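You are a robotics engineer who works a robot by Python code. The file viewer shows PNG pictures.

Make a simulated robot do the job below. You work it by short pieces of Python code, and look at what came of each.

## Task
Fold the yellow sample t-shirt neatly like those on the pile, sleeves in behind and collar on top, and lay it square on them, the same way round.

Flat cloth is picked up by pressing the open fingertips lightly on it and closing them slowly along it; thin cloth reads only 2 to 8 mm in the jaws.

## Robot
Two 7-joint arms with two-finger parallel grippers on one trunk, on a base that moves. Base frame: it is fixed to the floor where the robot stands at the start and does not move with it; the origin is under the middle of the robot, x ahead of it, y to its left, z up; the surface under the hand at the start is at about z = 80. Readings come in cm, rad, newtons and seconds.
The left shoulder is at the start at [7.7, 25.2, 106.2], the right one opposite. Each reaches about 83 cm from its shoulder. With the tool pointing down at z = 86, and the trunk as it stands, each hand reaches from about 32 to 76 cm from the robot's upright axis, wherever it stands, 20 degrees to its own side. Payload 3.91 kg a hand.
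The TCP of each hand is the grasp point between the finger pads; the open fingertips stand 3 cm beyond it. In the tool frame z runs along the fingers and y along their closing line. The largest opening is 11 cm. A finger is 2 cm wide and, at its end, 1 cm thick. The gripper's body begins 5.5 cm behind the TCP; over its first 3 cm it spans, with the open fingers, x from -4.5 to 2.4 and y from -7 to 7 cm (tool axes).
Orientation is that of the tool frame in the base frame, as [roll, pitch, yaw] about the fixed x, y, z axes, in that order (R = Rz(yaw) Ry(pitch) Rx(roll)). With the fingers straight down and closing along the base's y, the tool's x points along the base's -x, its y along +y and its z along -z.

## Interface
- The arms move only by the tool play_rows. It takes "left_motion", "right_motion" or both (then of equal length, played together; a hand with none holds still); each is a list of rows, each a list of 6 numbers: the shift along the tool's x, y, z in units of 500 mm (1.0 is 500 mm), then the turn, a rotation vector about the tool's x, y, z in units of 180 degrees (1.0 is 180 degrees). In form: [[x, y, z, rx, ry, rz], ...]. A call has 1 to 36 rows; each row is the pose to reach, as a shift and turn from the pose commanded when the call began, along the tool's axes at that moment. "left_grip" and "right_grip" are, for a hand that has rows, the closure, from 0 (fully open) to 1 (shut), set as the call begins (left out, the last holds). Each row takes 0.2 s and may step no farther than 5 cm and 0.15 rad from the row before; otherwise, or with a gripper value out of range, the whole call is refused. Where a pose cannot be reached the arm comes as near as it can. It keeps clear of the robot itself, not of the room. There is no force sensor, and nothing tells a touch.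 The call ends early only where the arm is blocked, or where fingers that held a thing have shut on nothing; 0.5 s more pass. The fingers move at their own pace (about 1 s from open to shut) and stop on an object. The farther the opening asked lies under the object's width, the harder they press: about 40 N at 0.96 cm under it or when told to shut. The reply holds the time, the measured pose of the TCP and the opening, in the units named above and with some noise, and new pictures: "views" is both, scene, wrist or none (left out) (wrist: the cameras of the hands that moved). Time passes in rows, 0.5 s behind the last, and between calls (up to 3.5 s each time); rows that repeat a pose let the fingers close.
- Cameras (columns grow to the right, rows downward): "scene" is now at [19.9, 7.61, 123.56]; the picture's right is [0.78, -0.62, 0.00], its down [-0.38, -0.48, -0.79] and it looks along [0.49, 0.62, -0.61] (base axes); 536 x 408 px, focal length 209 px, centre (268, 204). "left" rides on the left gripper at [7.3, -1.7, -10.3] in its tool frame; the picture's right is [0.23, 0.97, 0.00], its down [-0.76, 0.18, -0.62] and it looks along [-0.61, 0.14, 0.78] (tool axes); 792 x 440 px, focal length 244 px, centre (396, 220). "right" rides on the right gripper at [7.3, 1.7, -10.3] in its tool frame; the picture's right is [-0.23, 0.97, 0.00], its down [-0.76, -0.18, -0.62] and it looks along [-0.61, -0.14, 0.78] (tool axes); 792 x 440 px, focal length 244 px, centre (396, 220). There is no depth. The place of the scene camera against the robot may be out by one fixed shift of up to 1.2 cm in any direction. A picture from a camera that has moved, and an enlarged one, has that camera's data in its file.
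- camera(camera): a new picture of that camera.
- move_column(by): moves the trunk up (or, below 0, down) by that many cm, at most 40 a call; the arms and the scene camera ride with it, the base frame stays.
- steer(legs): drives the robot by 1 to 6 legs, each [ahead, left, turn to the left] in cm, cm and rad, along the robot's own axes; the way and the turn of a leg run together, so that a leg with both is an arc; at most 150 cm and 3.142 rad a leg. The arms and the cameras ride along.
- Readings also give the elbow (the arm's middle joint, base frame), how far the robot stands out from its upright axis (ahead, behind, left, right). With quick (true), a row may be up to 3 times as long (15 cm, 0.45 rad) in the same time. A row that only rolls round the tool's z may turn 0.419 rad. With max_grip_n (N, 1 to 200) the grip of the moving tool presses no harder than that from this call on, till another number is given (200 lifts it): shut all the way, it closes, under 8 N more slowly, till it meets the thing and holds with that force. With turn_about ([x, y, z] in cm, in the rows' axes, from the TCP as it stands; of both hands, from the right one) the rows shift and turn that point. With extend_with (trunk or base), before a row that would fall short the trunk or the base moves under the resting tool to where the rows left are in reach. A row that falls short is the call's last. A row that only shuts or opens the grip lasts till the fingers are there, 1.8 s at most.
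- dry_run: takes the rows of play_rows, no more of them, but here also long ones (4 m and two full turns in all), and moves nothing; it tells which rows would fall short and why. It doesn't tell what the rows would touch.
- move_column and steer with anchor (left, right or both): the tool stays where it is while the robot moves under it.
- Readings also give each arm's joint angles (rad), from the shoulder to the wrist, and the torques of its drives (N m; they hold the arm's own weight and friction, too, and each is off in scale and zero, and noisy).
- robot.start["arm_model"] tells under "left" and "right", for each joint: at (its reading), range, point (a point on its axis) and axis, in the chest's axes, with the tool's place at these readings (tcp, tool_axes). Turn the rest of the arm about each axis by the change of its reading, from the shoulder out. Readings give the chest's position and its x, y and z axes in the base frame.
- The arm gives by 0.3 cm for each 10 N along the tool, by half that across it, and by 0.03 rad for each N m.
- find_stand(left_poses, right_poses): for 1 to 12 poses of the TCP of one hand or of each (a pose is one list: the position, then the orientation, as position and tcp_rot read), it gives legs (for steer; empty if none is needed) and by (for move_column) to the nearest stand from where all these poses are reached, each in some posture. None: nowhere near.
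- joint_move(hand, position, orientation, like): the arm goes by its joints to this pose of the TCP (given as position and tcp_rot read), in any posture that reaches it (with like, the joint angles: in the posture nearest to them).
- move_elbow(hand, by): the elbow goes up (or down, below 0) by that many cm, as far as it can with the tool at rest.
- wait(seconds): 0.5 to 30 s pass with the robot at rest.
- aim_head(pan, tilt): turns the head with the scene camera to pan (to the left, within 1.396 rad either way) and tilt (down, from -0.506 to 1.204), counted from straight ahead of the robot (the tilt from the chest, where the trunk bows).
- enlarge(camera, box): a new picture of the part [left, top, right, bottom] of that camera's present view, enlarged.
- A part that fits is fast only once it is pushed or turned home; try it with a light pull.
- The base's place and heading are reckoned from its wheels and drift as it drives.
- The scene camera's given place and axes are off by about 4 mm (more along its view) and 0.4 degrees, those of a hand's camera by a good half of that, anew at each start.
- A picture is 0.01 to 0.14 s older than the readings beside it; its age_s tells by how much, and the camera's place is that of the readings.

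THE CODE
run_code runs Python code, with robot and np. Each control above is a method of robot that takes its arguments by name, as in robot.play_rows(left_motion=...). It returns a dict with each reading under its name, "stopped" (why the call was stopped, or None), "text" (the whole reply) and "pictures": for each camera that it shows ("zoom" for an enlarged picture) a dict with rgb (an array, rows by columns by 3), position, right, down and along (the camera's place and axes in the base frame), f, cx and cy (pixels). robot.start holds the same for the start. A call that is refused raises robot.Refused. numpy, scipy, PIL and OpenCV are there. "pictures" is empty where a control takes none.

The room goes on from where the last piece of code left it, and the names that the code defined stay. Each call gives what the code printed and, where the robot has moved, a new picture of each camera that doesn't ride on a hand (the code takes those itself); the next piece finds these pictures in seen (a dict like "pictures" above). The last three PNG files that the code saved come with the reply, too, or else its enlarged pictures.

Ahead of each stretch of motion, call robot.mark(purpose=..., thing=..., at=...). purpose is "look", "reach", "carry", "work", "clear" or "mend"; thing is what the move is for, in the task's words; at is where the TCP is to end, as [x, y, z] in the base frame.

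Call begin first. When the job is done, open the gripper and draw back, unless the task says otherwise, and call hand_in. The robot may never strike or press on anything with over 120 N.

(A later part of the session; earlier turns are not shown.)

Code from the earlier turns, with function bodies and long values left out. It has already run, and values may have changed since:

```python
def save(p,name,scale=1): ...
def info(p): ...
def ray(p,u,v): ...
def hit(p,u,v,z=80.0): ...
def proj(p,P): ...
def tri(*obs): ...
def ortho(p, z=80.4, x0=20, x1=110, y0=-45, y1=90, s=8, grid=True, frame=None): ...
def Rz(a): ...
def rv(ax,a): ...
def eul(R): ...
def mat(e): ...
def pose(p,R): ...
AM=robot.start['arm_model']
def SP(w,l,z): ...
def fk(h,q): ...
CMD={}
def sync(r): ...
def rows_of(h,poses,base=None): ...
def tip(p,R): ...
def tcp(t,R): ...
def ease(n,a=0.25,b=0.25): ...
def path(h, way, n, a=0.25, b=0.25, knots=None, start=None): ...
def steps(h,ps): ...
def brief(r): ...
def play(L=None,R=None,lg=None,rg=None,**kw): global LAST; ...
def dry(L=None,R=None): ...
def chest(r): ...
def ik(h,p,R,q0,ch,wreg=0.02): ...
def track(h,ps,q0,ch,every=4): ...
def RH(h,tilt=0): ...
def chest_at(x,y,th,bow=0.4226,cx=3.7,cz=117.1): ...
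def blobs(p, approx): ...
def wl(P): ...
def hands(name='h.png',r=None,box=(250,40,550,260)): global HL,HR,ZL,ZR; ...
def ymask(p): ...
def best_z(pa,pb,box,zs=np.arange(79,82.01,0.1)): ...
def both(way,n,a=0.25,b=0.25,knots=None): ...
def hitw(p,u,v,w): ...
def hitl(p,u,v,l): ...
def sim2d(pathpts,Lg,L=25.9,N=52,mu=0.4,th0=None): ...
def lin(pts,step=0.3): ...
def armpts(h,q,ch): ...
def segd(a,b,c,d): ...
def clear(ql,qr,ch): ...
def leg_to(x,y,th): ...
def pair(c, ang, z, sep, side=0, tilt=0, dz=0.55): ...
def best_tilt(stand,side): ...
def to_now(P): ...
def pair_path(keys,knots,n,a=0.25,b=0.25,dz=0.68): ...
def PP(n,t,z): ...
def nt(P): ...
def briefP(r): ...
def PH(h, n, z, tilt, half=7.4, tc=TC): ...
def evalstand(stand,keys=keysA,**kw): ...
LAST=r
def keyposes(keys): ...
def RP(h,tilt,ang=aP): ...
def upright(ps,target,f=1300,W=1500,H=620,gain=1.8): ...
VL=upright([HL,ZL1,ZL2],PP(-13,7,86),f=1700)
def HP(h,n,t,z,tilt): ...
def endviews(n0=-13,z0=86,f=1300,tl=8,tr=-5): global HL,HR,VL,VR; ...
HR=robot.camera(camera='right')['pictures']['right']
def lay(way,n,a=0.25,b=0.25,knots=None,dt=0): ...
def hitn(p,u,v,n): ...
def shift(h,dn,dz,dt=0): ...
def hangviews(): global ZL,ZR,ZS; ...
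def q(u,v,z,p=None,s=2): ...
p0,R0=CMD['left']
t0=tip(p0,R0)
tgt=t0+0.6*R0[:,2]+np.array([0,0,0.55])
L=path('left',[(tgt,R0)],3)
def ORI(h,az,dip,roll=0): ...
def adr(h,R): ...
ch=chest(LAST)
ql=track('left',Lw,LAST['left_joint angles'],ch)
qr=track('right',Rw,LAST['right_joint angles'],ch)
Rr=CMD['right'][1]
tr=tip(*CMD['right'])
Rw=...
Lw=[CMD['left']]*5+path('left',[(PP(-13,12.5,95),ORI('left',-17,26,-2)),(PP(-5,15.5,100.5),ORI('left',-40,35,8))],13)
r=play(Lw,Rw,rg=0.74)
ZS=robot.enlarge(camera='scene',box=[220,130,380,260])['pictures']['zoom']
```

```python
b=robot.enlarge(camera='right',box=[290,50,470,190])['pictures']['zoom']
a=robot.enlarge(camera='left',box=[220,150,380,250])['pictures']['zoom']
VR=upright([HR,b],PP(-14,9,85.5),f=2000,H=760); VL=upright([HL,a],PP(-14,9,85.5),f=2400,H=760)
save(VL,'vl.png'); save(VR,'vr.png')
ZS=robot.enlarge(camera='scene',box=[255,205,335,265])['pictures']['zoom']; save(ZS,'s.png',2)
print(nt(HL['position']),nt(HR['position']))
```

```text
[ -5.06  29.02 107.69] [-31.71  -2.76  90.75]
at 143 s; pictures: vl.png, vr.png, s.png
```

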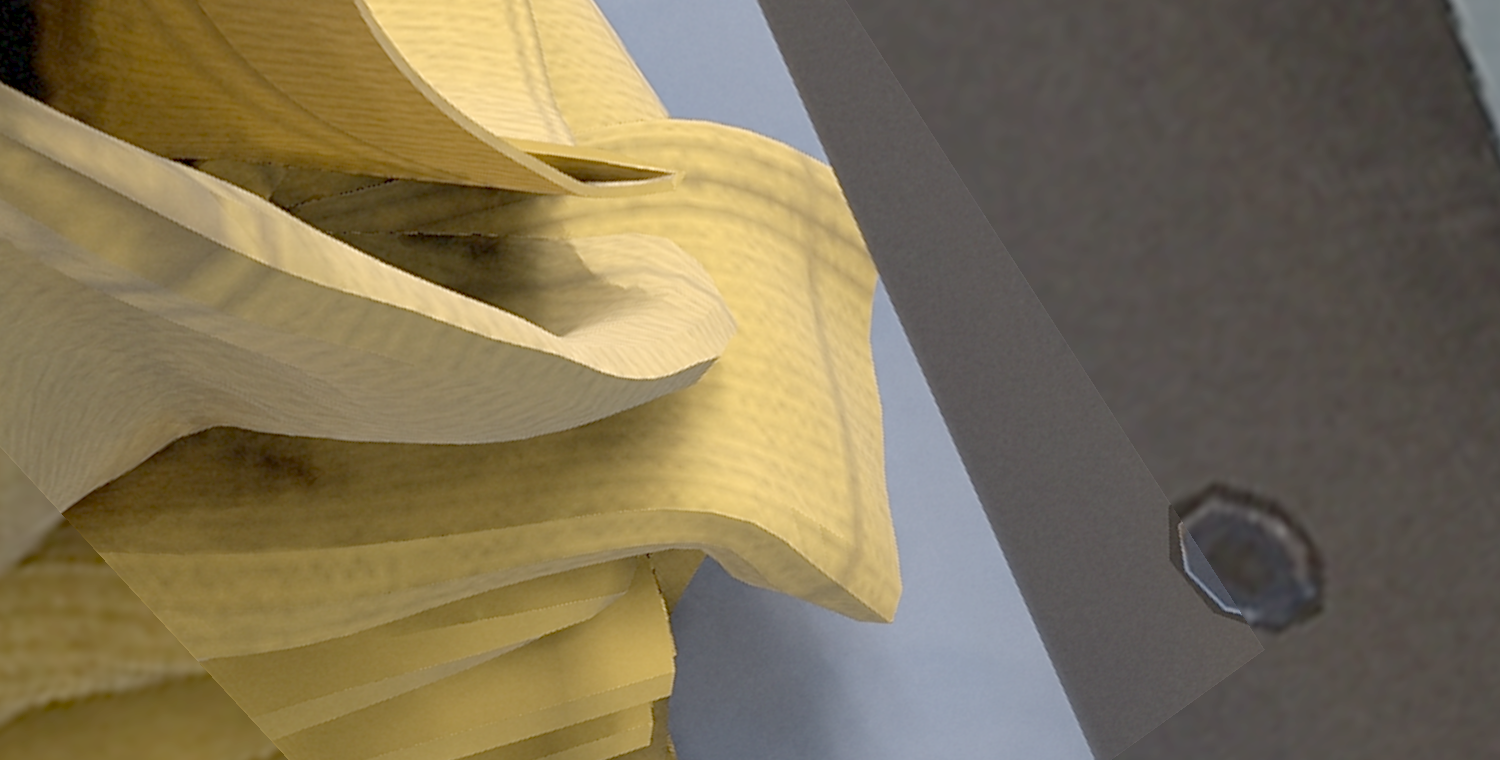

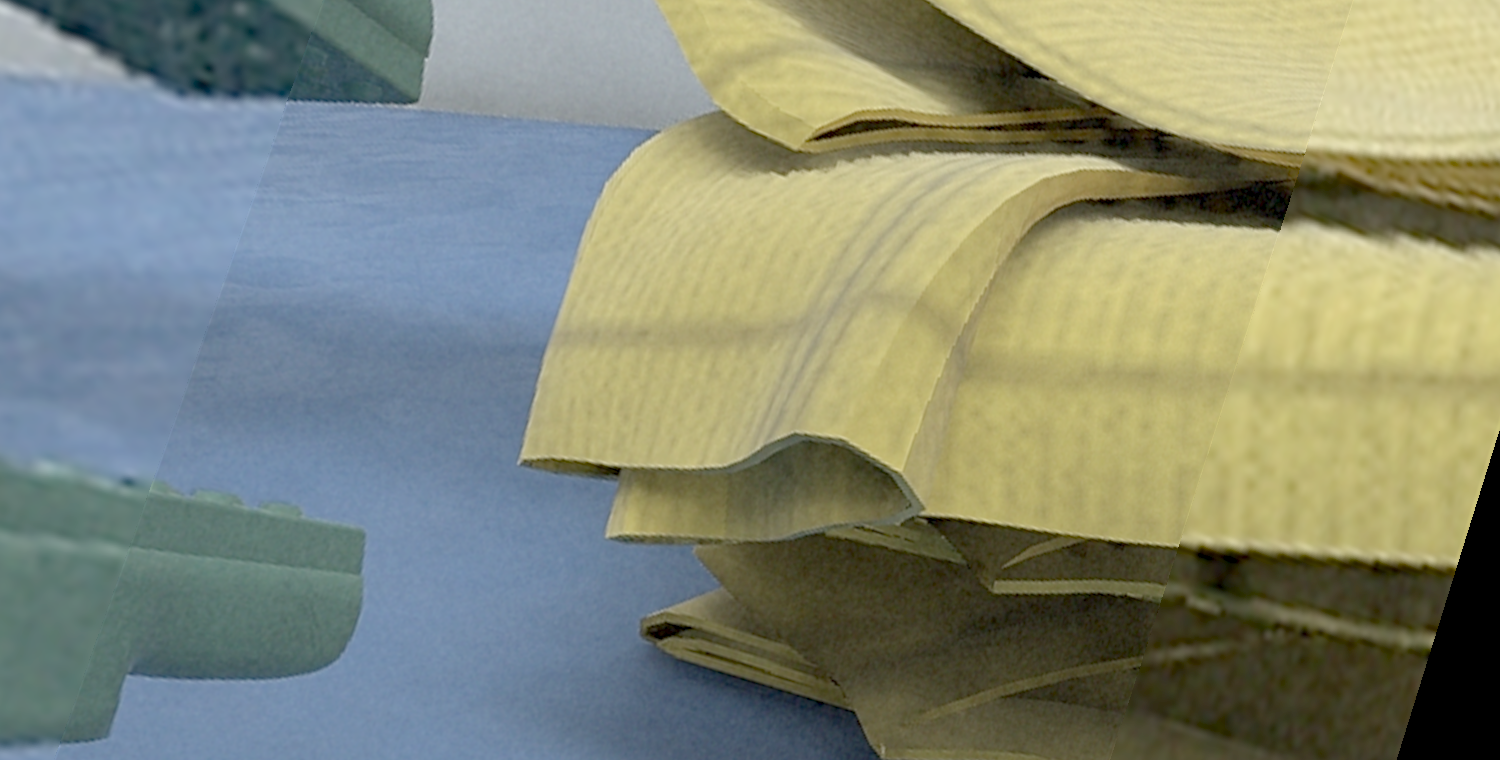

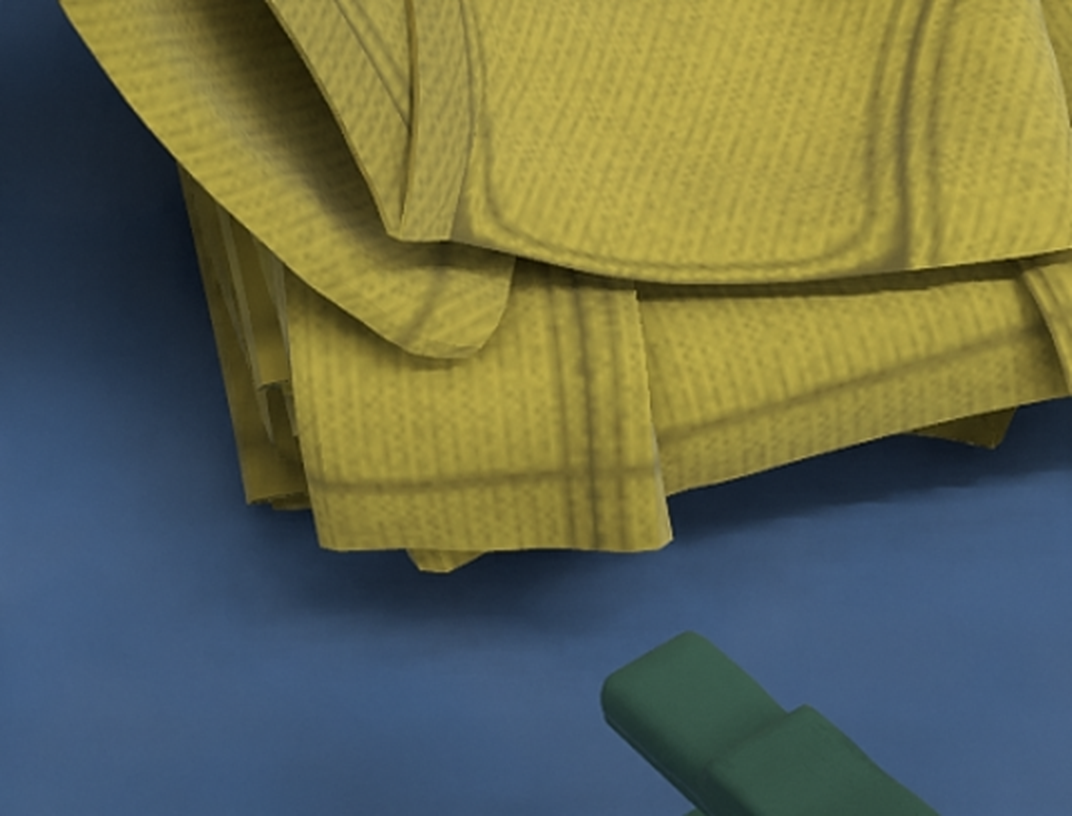

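```python
dR=PP(0.9,0,0.66)-PP(0,0,0)
VLr=dict(VL); VLr['position']=np.array(VL['position'])+dR
def T(*o):
    x=tri(*o); 
    return (nt(x[0]),np.round(x[1],2)) if isinstance(x,tuple) else nt(x)
print('outer corner L-R',T((VLr,897,610),(VR,520,463)))
print('outer corner S-R',T((ZS,322/2,547/2),(VR,520,463)))
print('flap end S-R',T((ZS,672/2,541/2),(VR,915,500)))
print('inner fold S-R',T((ZS,420/2,570/2),(VR,608,540)))
print('sleeve tip S-R',T((ZS,455/2,358/2),(VR,803,150)),T((VLr,718,358),(VR,803,150)))
print('stitch at fold L-R',T((VLr,858,545),(VR,557,343)),T((ZS,312/2,485/2),(VR,557,343)))
for nm,(u,v) in dict(inner_top=(620,468),inner_bot=(608,540),body=(1000,525),body2=(1300,552),pile1=(990,588),pilec=(642,628),knee=(610,185),knee2=(660,130)).items():
    print(nm,[hitn(VR,u,v,n) for n in (-16,-15,-14,-13,-12)])
pr,Rr=CMD['right']; 
for sx in (1,-1):
    for sy in (1,-1):
        P=tip(pr,Rr)+sx*0.9*Rr[:,0]+sy*2.91/2*Rr[:,1]; print(sx,sy,nt(P),np.round(proj(VR,P)),np.round(proj(ZS,P))*2)
```

```text
outer corner L-R (array([-14.07,  11.97,  84.15]), array([[15.6,  7.2],
       [18. , -4.9]]))
outer corner S-R (array([-15.07,  11.3 ,  84.49]), array([[-0.9,  2.1],
       [ 6.6, -4. ]]))
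flap end S-R (array([-17.14,   5.07,  85.7 ]), array([[-2. ,  3.3],
       [14.4, -8.5]]))
inner fold S-R (array([-15.79,   9.51,  84.12]), array([[-1. ,  2.3],
       [ 7.7, -4.7]]))
sleeve tip S-R (array([-13.65,   8.47,  88.06]), array([[-1.1,  1.7],
       [ 6.4, -3.8]])) (array([-12.21,   9.66,  87.69]), array([[-12.2, -10.2],
       [-14.9,   7.8]]))
stitch at fold L-R (array([-13.52,  11.84,  85.53]), array([[15.2,  7.9],
       [17.2, -5.4]])) (array([-14.36,  11.36,  85.71]), array([[-0.6,  1.2],
       [ 3.8, -2.3]]))
inner_top [array([-16.  ,   9.28,  84.94]), array([-15.  ,  10.04,  84.57]), array([-14.  ,  10.81,  84.2 ]), array([-13.  ,  11.57,  83.83]), array([-12.  ,  12.34,  83.46])]
inner_bot [array([-16.  ,   9.45,  84.13]), array([-15.  ,  10.23,  83.71]), array([-14.  ,  11.  ,  83.29]), array([-13.  ,  11.78,  82.87]), array([-12.  ,  12.56,  82.45])]
body [array([-16.  ,   4.94,  85.11]), array([-15.  ,   5.43,  84.75]), array([-14.  ,   5.92,  84.39]), array([-13.  ,   6.41,  84.03]), array([-12.  ,   6.9 ,  83.67])]
body2 [array([-16.  ,   2.18,  85.37]), array([-15.  ,   2.49,  85.03]), array([-14.  ,   2.81,  84.68]), array([-13.  ,   3.12,  84.34]), array([-12.  ,   3.43,  84.  ])]
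pile1 [array([-16.  ,   5.02,  84.49]), array([-15.  ,   5.52,  84.09]), array([-14.  ,   6.01,  83.69]), array([-13.  ,   6.51,  83.29]), array([-12.  ,   7.01,  82.89])]
pilec [array([-16.  ,   9.02,  83.25]), array([-15.  ,   9.77,  82.77]), array([-14.  ,  10.52,  82.29]), array([-13.  ,  11.27,  81.82]), array([-12.  ,  12.02,  81.34])]
knee [array([-16.  ,   9.34,  87.86]), array([-15.  ,  10.11,  87.68]), array([-14.  ,  10.88,  87.49]), array([-13.  ,  11.65,  87.31]), array([-12.  ,  12.43,  87.13])]
knee2 [array([-16.  ,   8.72,  88.45]), array([-15.  ,   9.45,  88.3 ]), array([-14.  ,  10.18,  88.16]), array([-13.  ,  10.91,  88.01]), array([-12.  ,  11.64,  87.86])]
1 1 [-21.74   6.98  86.15] [389. 544.] [656. 778.]
1 -1 [-20.7    7.31  88.85] [438. 151.] [638. 658.]
-1 1 [-22.3    8.69  86.15] [167. 524.] [574. 828.]
-1 -1 [-21.26   9.02  88.85] [220. 143.] [554. 706.]
at 143 s; pictures: none, as the robot has not moved
```

```python
Rg=ORI('right',30,20,0)
def lowpad(P,R,op): return np.array(P)-op/2*R[:,1]   # right hand: +y is down
Rw=path('right',[(lowpad(PP(-16.6,9.35,83.6),Rg,5.7),Rg)],8)
Lw=path('left',[(PP(-2,14.5,105.5),ORI('left',-42,35,10))],8)
robot.mark(purpose='mend',thing='yellow t-shirt: reach for the hem corner',at=[float(x) for x in Rw[-1][0]])
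r=play(Lw,Rw,rg=0.49); briefP(r)
def hemviews():
    global VL,VR,ZS,HL,HR
    HL=robot.camera(camera='left')['pictures']['left']; HR=robot.camera(camera='right')['pictures']['right']
    b=robot.enlarge(camera='right',box=[290,90,530,230])['pictures']['zoom']
    a=robot.enlarge(camera='left',box=[200,130,380,250])['pictures']['zoom']
    VR=upright([HR,b],PP(-14,9.5,85.3),f=1400,H=760); VL=upright([HL,a],PP(-14,9,85.5),f=2400,H=760)
    ZS=robot.enlarge(camera='scene',box=[245,195,345,270])['pictures']['zoom']
    save(VL,'vl.png'); save(ZS,'s.png',2); save(VR,'vr.png')
hemviews()
```

```text
t 145.5 None
left [ -2.1   14.52 105.56] err [-0.1  -0.01  0.06] open 0.2 [2.569, 0.539, -2.239, 1.932, 0.92, -0.333, -0.532]
right [-15.71   9.54  86.26] err [-0.04 -0.06 -0.  ] open 5.6 [1.098, 0.702, -1.447, 2.231, -0.387, -1.052, -0.253]
at 146 s; pictures: scene, vl.png, s.png, vr.png
```

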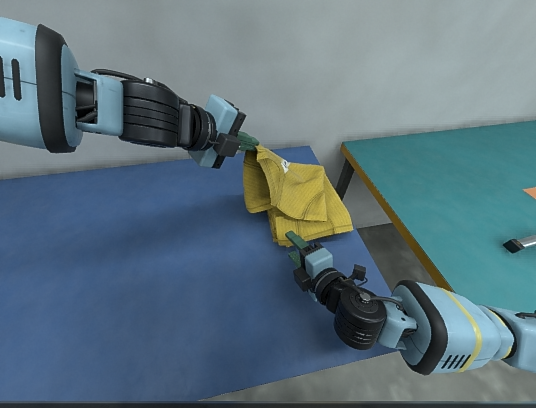

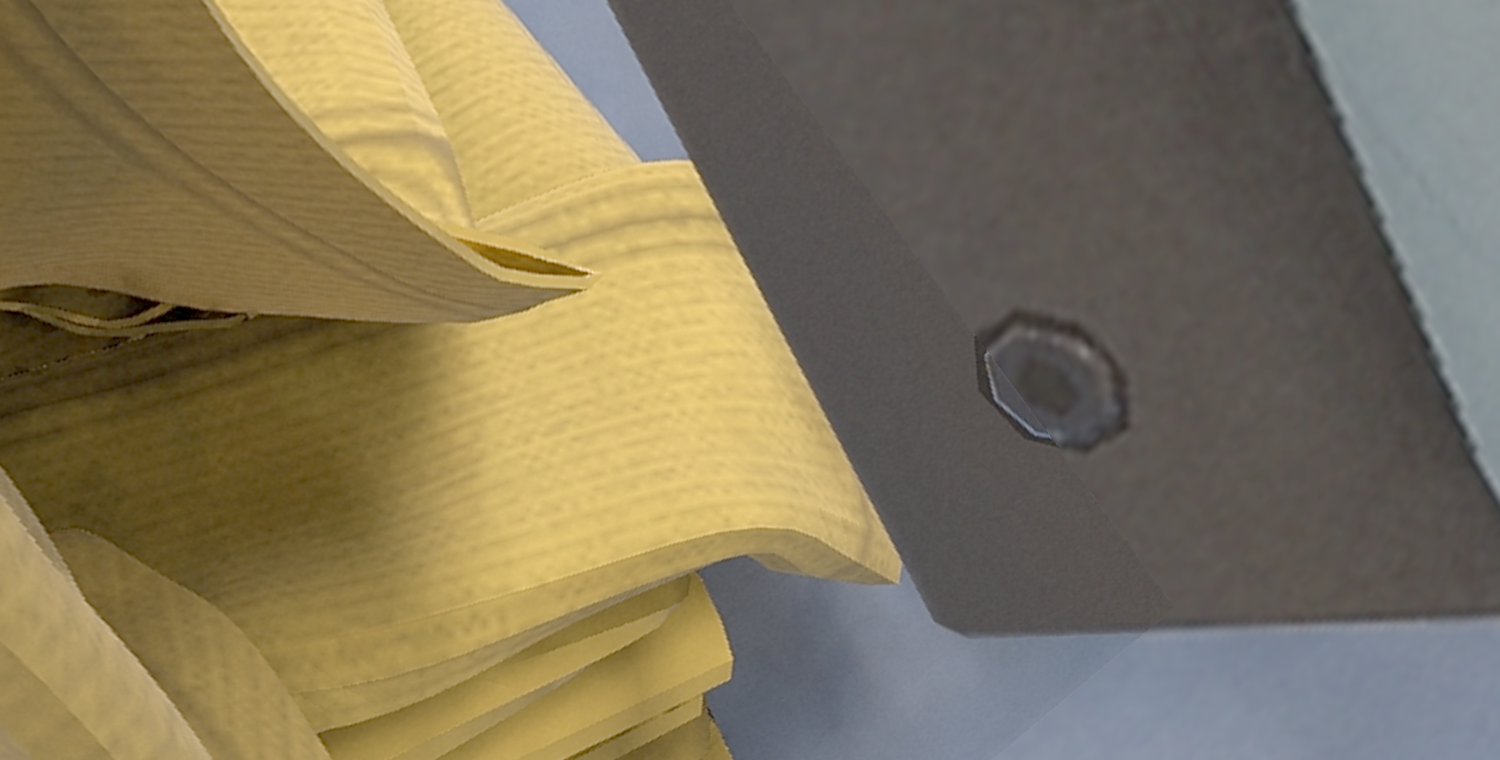

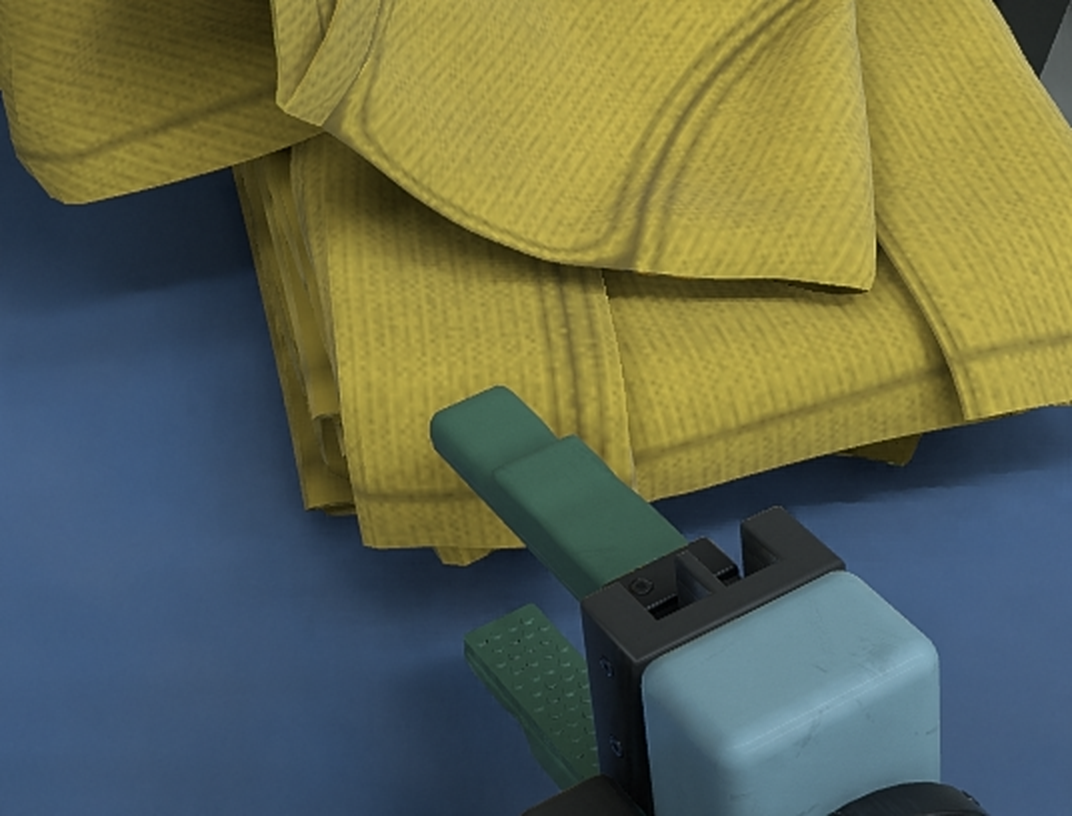

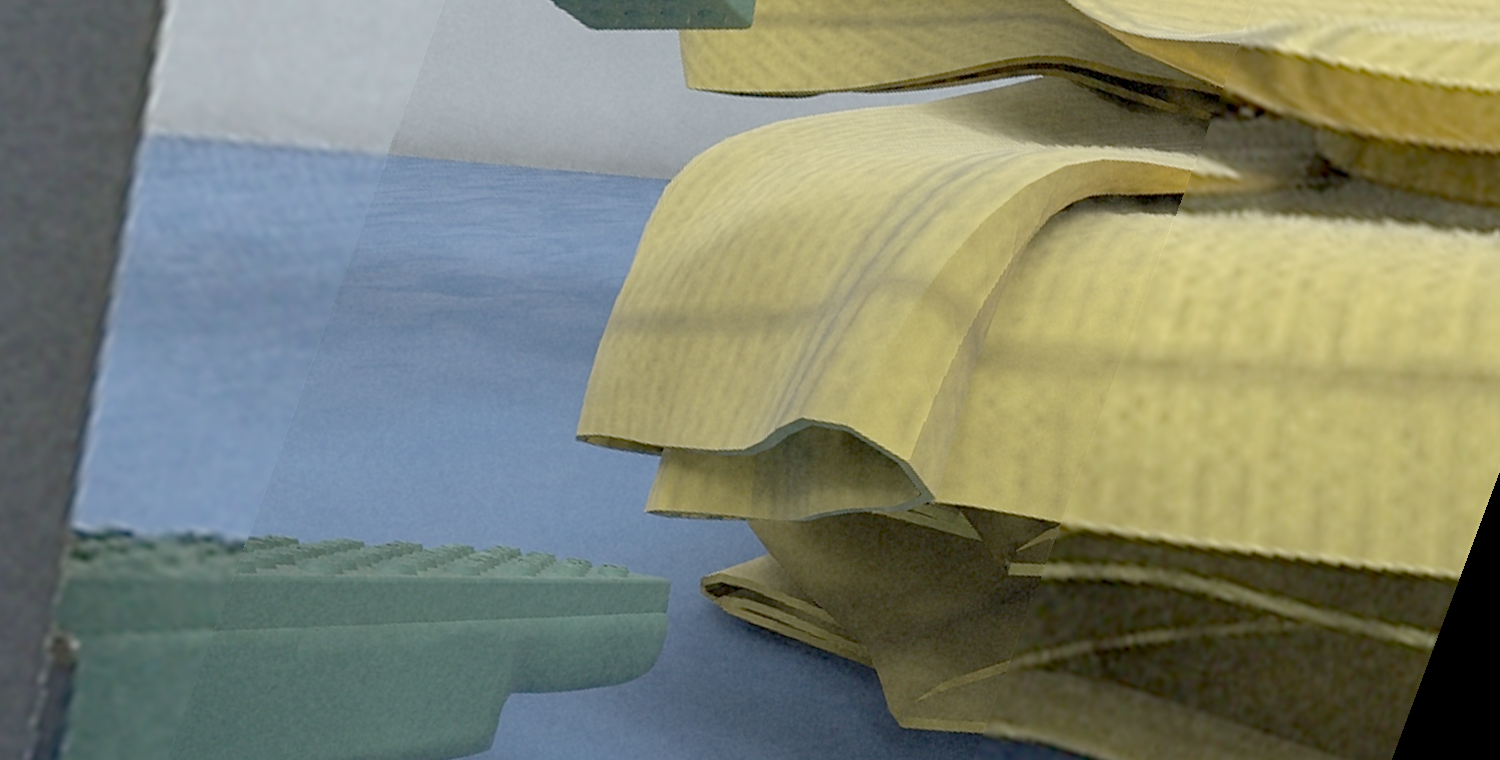

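```python
def x2(o1,p1,V,u,v):
    o1=PP(*o1); d1=PP(*p1)-o1; d1/=np.linalg.norm(d1); o2,d2=ray(V,u,v); d2=d2/np.linalg.norm(d2)
    s=np.linalg.lstsq(np.c_[d1,-d2],o2-o1,rcond=None)[0]; return nt(o1+s[0]*d1),nt(o2+s[1]*d2)
o1=(-31.71,-2.76,90.75)
print('inner bottom',x2(o1,(-15,10.23,83.71),VR,646,511))
print('inner top',x2(o1,(-15,10.04,84.57),VR,663,449))
print('pile corner',x2(o1,(-12,12.02,81.34),VR,702,585))
print('pile tip',x2(o1,(-14,6.01,83.69),VR,1010,571))
print('outer',[hitn(VR,578,438,n) for n in (-15,-14.5,-14,-13.5)])
print('inner',[hitn(VR,646,511,n) for n in (-15.5,-15,-14.5,-14,-13.5)])
pr,Rr=CMD['right']
for sx in (1,-1):
    P=tip(pr,Rr)+sx*0.9*Rr[:,0]+5.6/2*Rr[:,1]; print(sx,nt(P),np.round(proj(VR,P)),np.round(proj(ZS,P))*2)
print(nt(VR['position']))
```

```text
inner bottom (array([-15.29,  10.  ,  83.83]), array([-15.28,  10.03,  83.9 ]))
inner top (array([-14.71,  10.26,  84.46]), array([-14.71,  10.27,  84.47]))
pile corner (array([-11.43,  12.45,  81.07]), array([-11.43,  12.48,  81.13]))
pile tip (array([-12.36,   6.82,  83.04]), array([-12.36,   6.83,  83.04]))
outer [array([-15.  ,  11.4 ,  84.47]), array([-14.5 ,  11.92,  84.26]), array([-14.  ,  12.43,  84.05]), array([-13.5 ,  12.94,  83.85])]
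inner [array([-15.5 ,   9.82,  84.  ]), array([-15.  ,  10.29,  83.76]), array([-14.5 ,  10.75,  83.53]), array([-14.  ,  11.22,  83.29]), array([-13.5 ,  11.68,  83.05])]
1 [-16.37   8.48  83.65] [685. 591.] [488. 590.]
-1 [-16.8   10.23  83.65] [538. 565.] [424. 620.]
[-26.62  -0.52  89.27]
at 146 s; pictures: none, as the robot has not moved
```

```python
Rw=path('right',[(lowpad(PP(-12.85,10.3,82.7),Rg,5.6),Rg)],5)
r=play(R=Rw)
Rw=path('right',[(lowpad(PP(-13.25,10.3,83.7),Rg,5.6),Rg),(lowpad(PP(-13.7,10.3,85.4),Rg,5.6),Rg)],5)
r=play(R=Rw); briefP(r)
hemviews()
```

```text
t 149.3 None
left [ -2.07  14.53 105.57] err [-0.07  0.01  0.07] open 0.2 [2.567, 0.539, -2.239, 1.932, 0.92, -0.333, -0.532]
right [-12.85  10.49  88.05] err [-0.06 -0.06  0.03] open 5.6 [1.173, 0.646, -1.428, 2.185, -0.29, -1.061, -0.288]
at 149 s; pictures: scene, vl.png, s.png, vr.png
```

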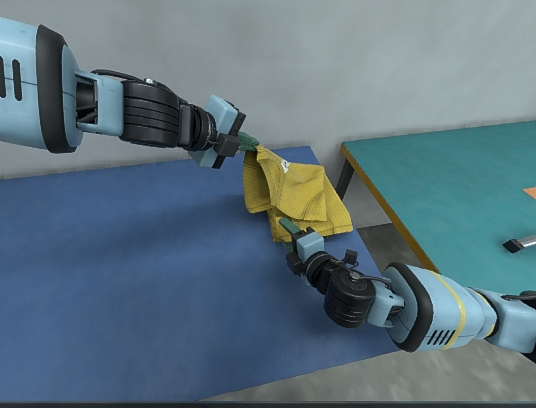

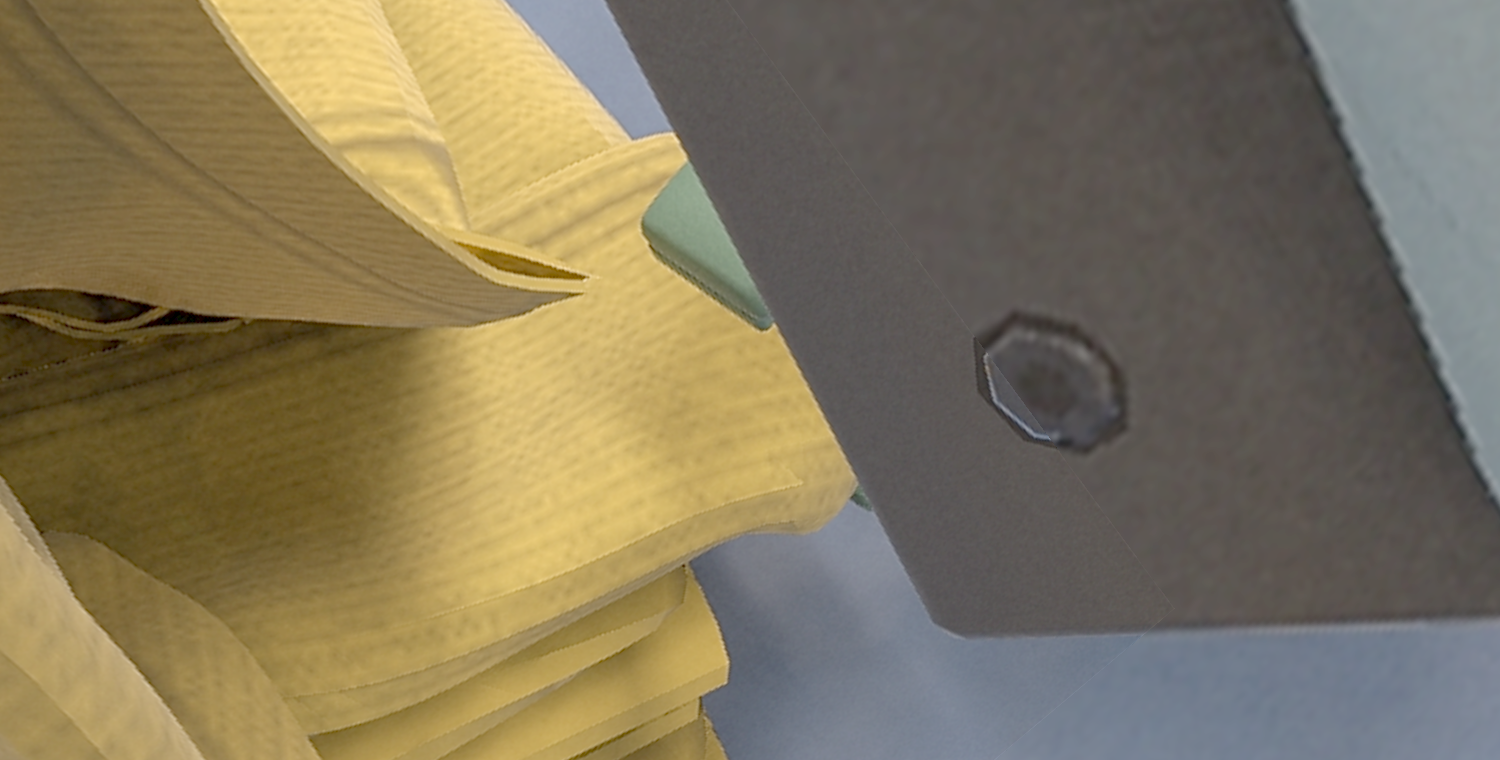

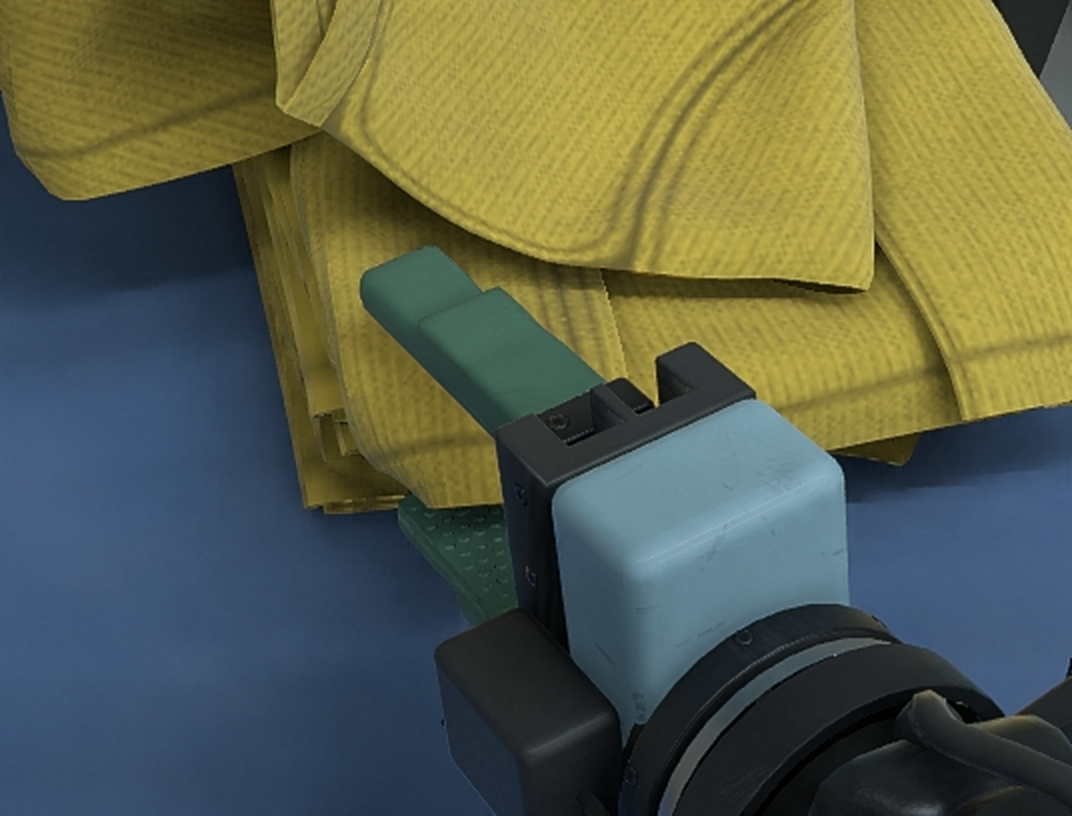

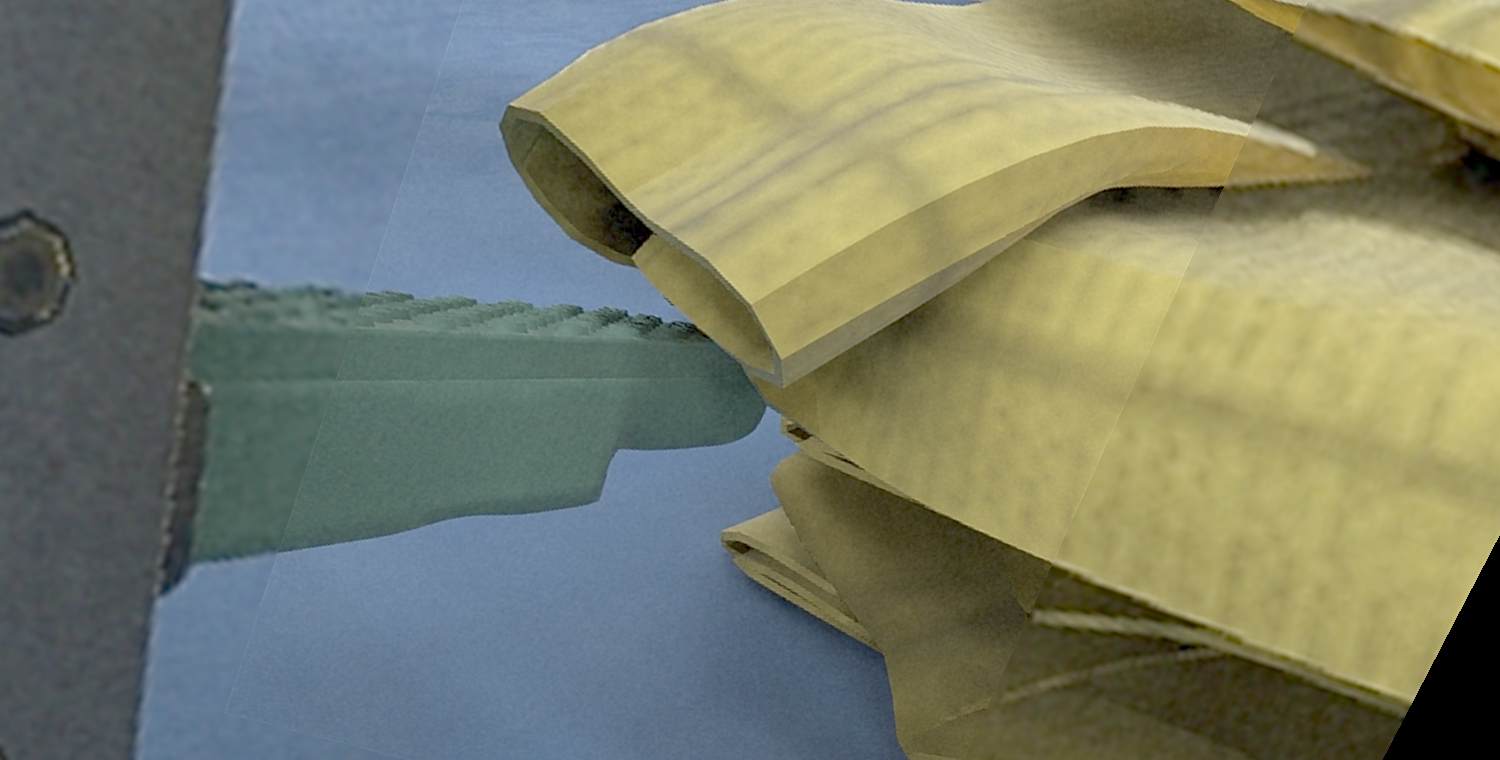

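```python
Rw=path('right',[(lowpad(PP(-13.3,10.4,86.1),Rg,2.9),Rg)],2)
r=play(R=Rw,rg=0.74)
Rw=path('right',[(lowpad(PP(-13.1,10.45,86.4),Rg,0.4),Rg)],2)
r=play(R=Rw+[Rw[-1]]*2,rg=1.0); briefP(r)
hemviews()
```

```text
t 151.4 None
left [ -2.08  14.53 105.56] err [-0.08  0.01  0.06] open 0.2 [2.566, 0.539, -2.239, 1.932, 0.92, -0.333, -0.532]
right [-13.04  10.51  86.87] err [-0.01  0.03  0.27] open 0.45 [1.14, 0.648, -1.431, 2.161, -0.344, -1.028, -0.264]
at 152 s; pictures: scene, vl.png, s.png, vr.png
```

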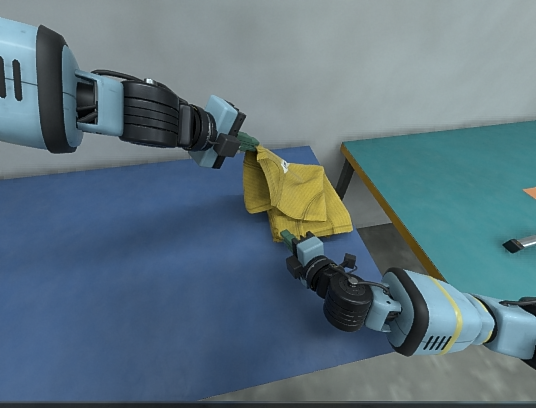

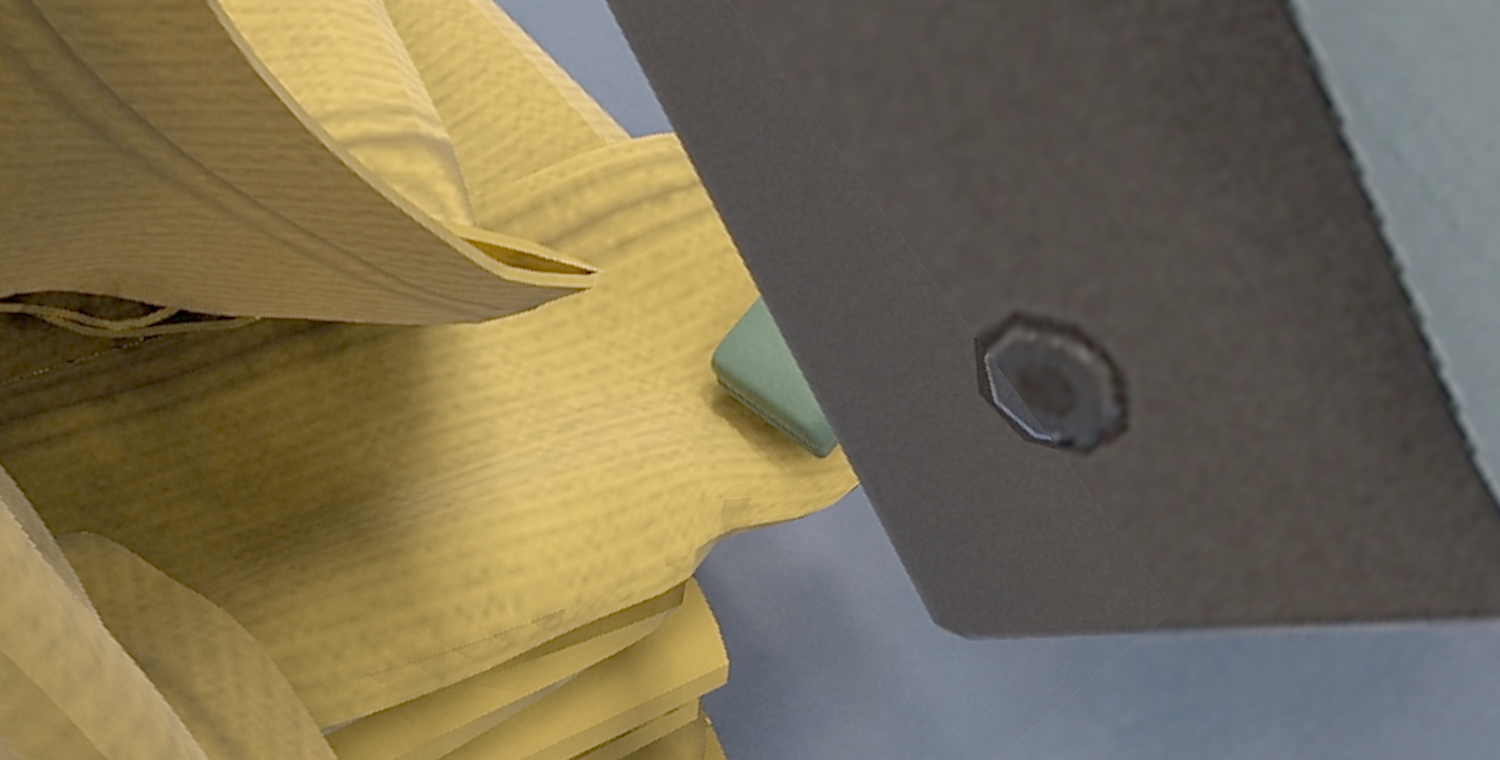

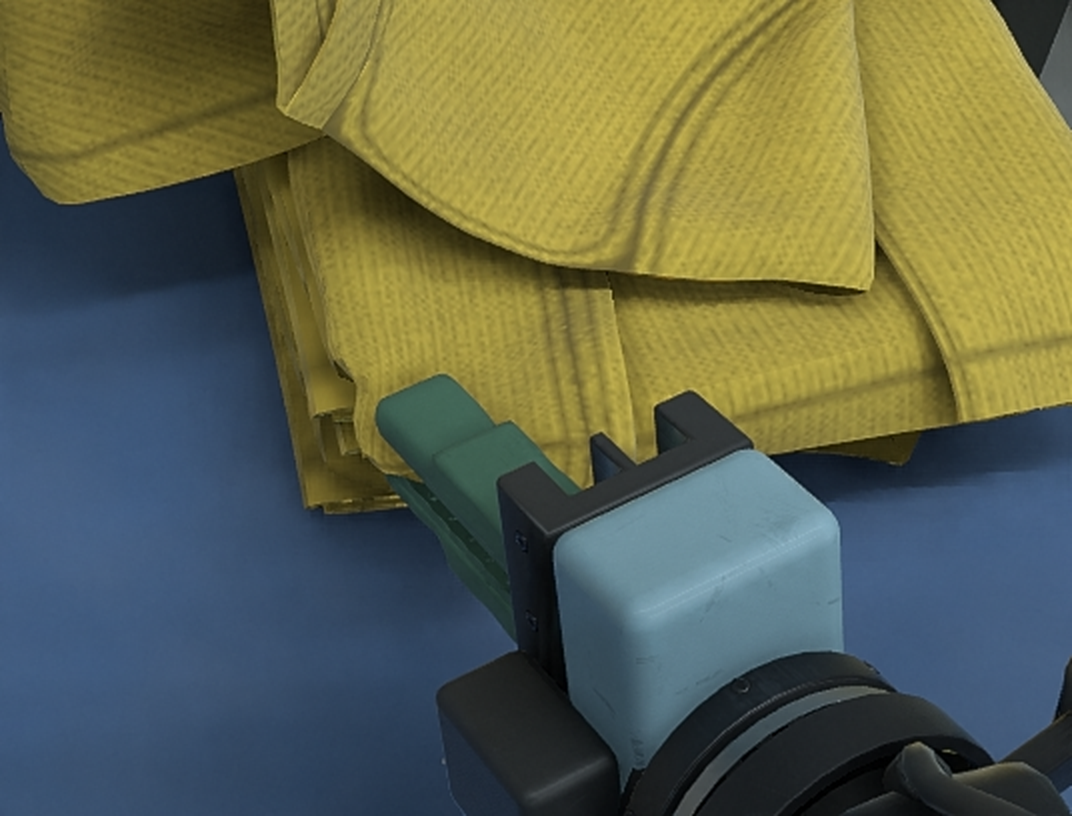

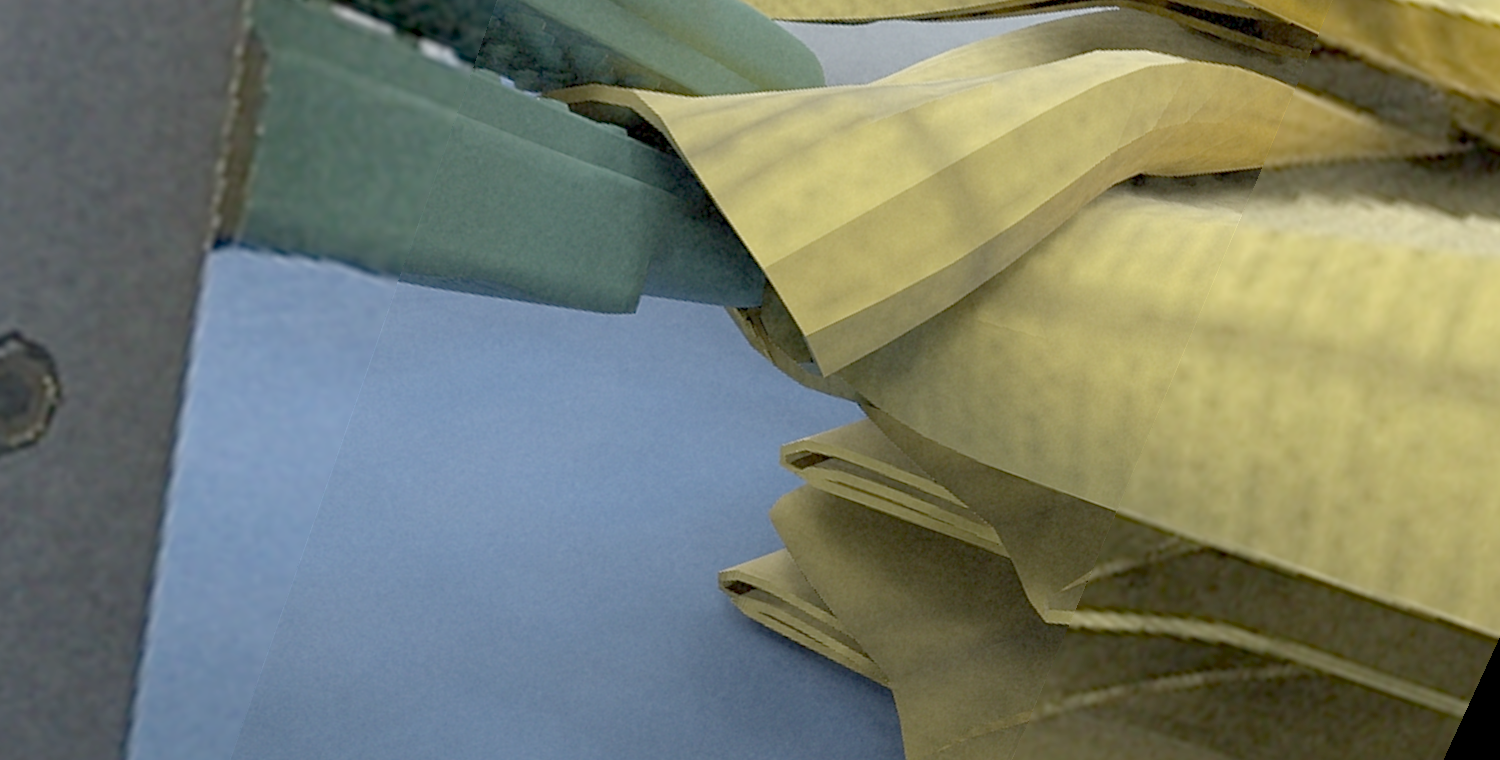

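```python
ch=chest(LAST); print(LAST['robot x, y, heading'],ch[0])
kn=[0,0.33,0.66,1]
Rw=path('right',[(PP(-15,8.5,100),ORI('right',42,22,5)),(PP(-14,1,115),ORI('right',58,24,15)),(PP(-10.2,-8.3,127.0),ORI('right',70,25,25))],26,knots=kn)
Lw=path('left',[(PP(-1.5,19.5,111.5),ORI('left',-52,33,20)),(PP(-0.5,27,119.5),ORI('left',-60,29,35)),(PP(-1.2,32.7,126.3),ORI('left',-64,25,45))],26,knots=kn)
ql=track('left',Lw,LAST['left_joint angles'],ch,5); qr=track('right',Rw,LAST['right_joint angles'],ch,5); print(clear(ql,qr,ch),steps('left',Lw),steps('right',Rw))
print([round(np.linalg.norm(tip(*a)-tip(*b)),1) for a,b in zip(Lw,Rw)])
dry(Lw,Rw)
# table frame
aT=np.radians(13.6); nT=np.array([np.cos(aT),np.sin(aT),0]); tT=np.array([-np.sin(aT),np.cos(aT),0])
def TP(e,t,z): return (34.7+e)*nT+t*tT+np.array([0,0,z])
def et(P): P=np.array(P,float); return np.round([P[:2]@nT[:2]-34.7,P[:2]@tT[:2],P[2]],2)
print('base',et(np.r_[LAST['robot x, y, heading'][:2],0]),'pile',et(PP(-12,11.3,86)),et(PP(10,11.3,86)))
b=TP(-23,20,0); ch2=chest_at(b[0],b[1],aT)
q1,q2=ql,qr
for e,z,dl,rl,dr,rr,be in [(47,120,25,45,25,25,25),(38,110,28,55,28,20,22),(28,100,32,65,32,15,18),(18,90,36,75,36,10,14),(10,81.5,40,80,40,5,10)]:
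    q1,a1,b1,e1=ik('left',*tcp(TP(e,42,z),ORI('left',13.6-90+be,dl,rl)),q1,ch2); q2,a2,b2,e2=ik('right',*tcp(TP(e,-2,z),ORI('right',13.6+90-be,dr,rr)),q2,ch2)
    print(e,z,q1.round(2),round(a1,2),et(e1),q2.round(2),round(a2,2),et(e2))
```

```text
[19.09, -15.51, 0.051] [ 22.69 -15.57 117.12]
0 [ 2.57  0.54 -2.25  1.93  0.92 -0.33 -0.54] 0.0 0.0 [ 48.  26. 131.]
5 [ 2.79  0.48 -2.5   1.91  1.02 -0.02 -0.65] 0.0 0.0 [ 45.  25. 136.]
10 [ 2.9   0.59 -2.57  1.86  0.21  0.25 -0.09] 0.0 0.0 [ 42.  28. 137.]
15 [ 2.97  0.75 -2.55  1.75  0.06  0.55 -0.23] 0.0 0.0 [ 38.  32. 136.]
20 [ 2.97  0.9  -2.42  1.66 -0.12  0.75 -0.25] 0.0 0.0 [ 36.  35. 133.]
25 [ 2.97  0.95 -2.36  1.62 -0.16  0.84 -0.26] 0.0 0.0 [ 35.  36. 133.]
0 [ 1.14  0.65 -1.43  2.16 -0.34 -1.03 -0.27] 0.0 0.0 [ 46. -57.  95.]
5 [ 1.3   0.74 -1.42  2.33 -0.08 -1.04 -0.4 ] 0.0 0.0 [ 48. -60. 100.]
10 [ 1.64  0.95 -1.37  2.44  0.43 -0.86 -0.64] 0.0 0.0 [ 48. -65. 109.]
15 [ 2.02  1.14 -1.36  2.24  1.45 -0.61 -1.53] 0.0 0.0 [ 44. -69. 117.]
20 [ 2.05  1.09 -1.15  1.86  2.07 -0.92 -2.27] 0.0 0.0 [ 45. -68. 119.]
25 [ 2.09  1.01 -1.09  1.6   2.19 -1.13 -2.51] 0.0 0.0 [ 47. -66. 120.]
63.7 (np.float64(1.69), 0.056) (np.float64(2.61), 0.059)
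[np.float64(22.2), np.float64(22.0), np.float64(21.7), np.float64(21.4), np.float64(21.0), np.float64(20.7), np.float64(20.6), np.float64(20.6), np.float64(20.8), np.float64(21.1), np.float64(21.8), np.float64(22.8), np.float64(24.1), np.float64(25.7), np.float64(27.3), np.float64(29.0), np.float64(30.6), np.float64(32.2), np.float64(33.9), np.float64(35.6), np.float64(37.2), np.float64(38.8), np.float64(40.1), np.float64(41.1), np.float64(41.8), np.float64(42.0)]
every row is in reach
base [-19.79 -19.56   0.  ] pile [ 28.44 -30.96  86.  ] [ 50.42 -30.04  86.  ]
47 120 [ 2.5   0.65 -2.2   0.97 -0.02  1.   -0.5 ] 0.0 [  7.89  63.33 128.3 ] [ 2.02  0.68 -1.12  0.97  2.17 -1.2  -2.89] 0.0 [ 10.02 -24.08 118.28]
38 110 [ 2.53  0.93 -2.25  1.52 -0.17  0.75 -0.72] 0.0 [  2.2   70.52 125.69] [ 1.8   0.99 -1.17  1.52  2.19 -0.99 -2.76] 0.0 [  2.91 -31.53 113.53]
28 100 [ 2.5   1.15 -2.34  1.88 -0.38  0.59 -0.93] 0.0 [ -2.75  74.65 121.97] [ 1.62  1.23 -1.25  1.88  2.19 -0.81 -2.77] 0.0 [ -4.25 -35.59 112.05]
18 90 [ 2.38  1.3  -2.47  2.12 -0.62  0.45 -1.16] 0.0 [ -6.67  76.76 118.18] [ 1.43  1.39 -1.39  2.12  2.13 -0.62 -2.85] 0.0 [ -9.62 -37.39 111.92]
10 81.5 [ 2.18  1.33 -2.55  2.19 -0.76  0.3  -1.38] 0.0 [ -7.55  77.1  115.57] [ 1.26  1.42 -1.54  2.19  2.   -0.47 -2.9 ] 0.0 [-11.58 -37.69 111.15]
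at 152 s; pictures: scene
```

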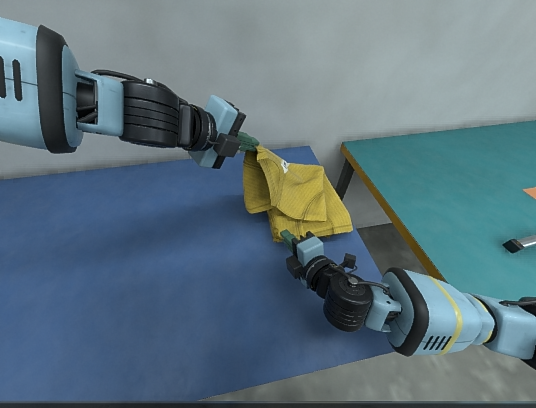

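```python
robot.mark(purpose='mend',thing='yellow t-shirt: lift it off the pile and let it hang open by shoulder and hem',at=[float(x) for x in Rw[-1][0]])
r=play(Lw,Rw); briefP(r); print(r['left_elbow'],r['right_elbow'])
hands(box=(250,0,550,220))
S0=robot.camera(camera='scene')['pictures']['scene']; save(S0,'s.png',2)
```

```text
t 157.2 None
left [ -1.21  32.58 126.27] err [ 0.03 -0.13 -0.02] open 0.2 [2.236, 1.058, -1.306, 1.623, 2.306, -1.051, -2.922]
right [-10.23  -8.27 127.01] err [-0.02  0.01  0.  ] open 0.42 [2.176, 1.026, -1.208, 1.597, 2.262, -1.089, -2.546]
[39.78, 38.21, 121.53] [46.41, -66.6, 120.91]
at 158 s; pictures: scene, h.png, s.png
```

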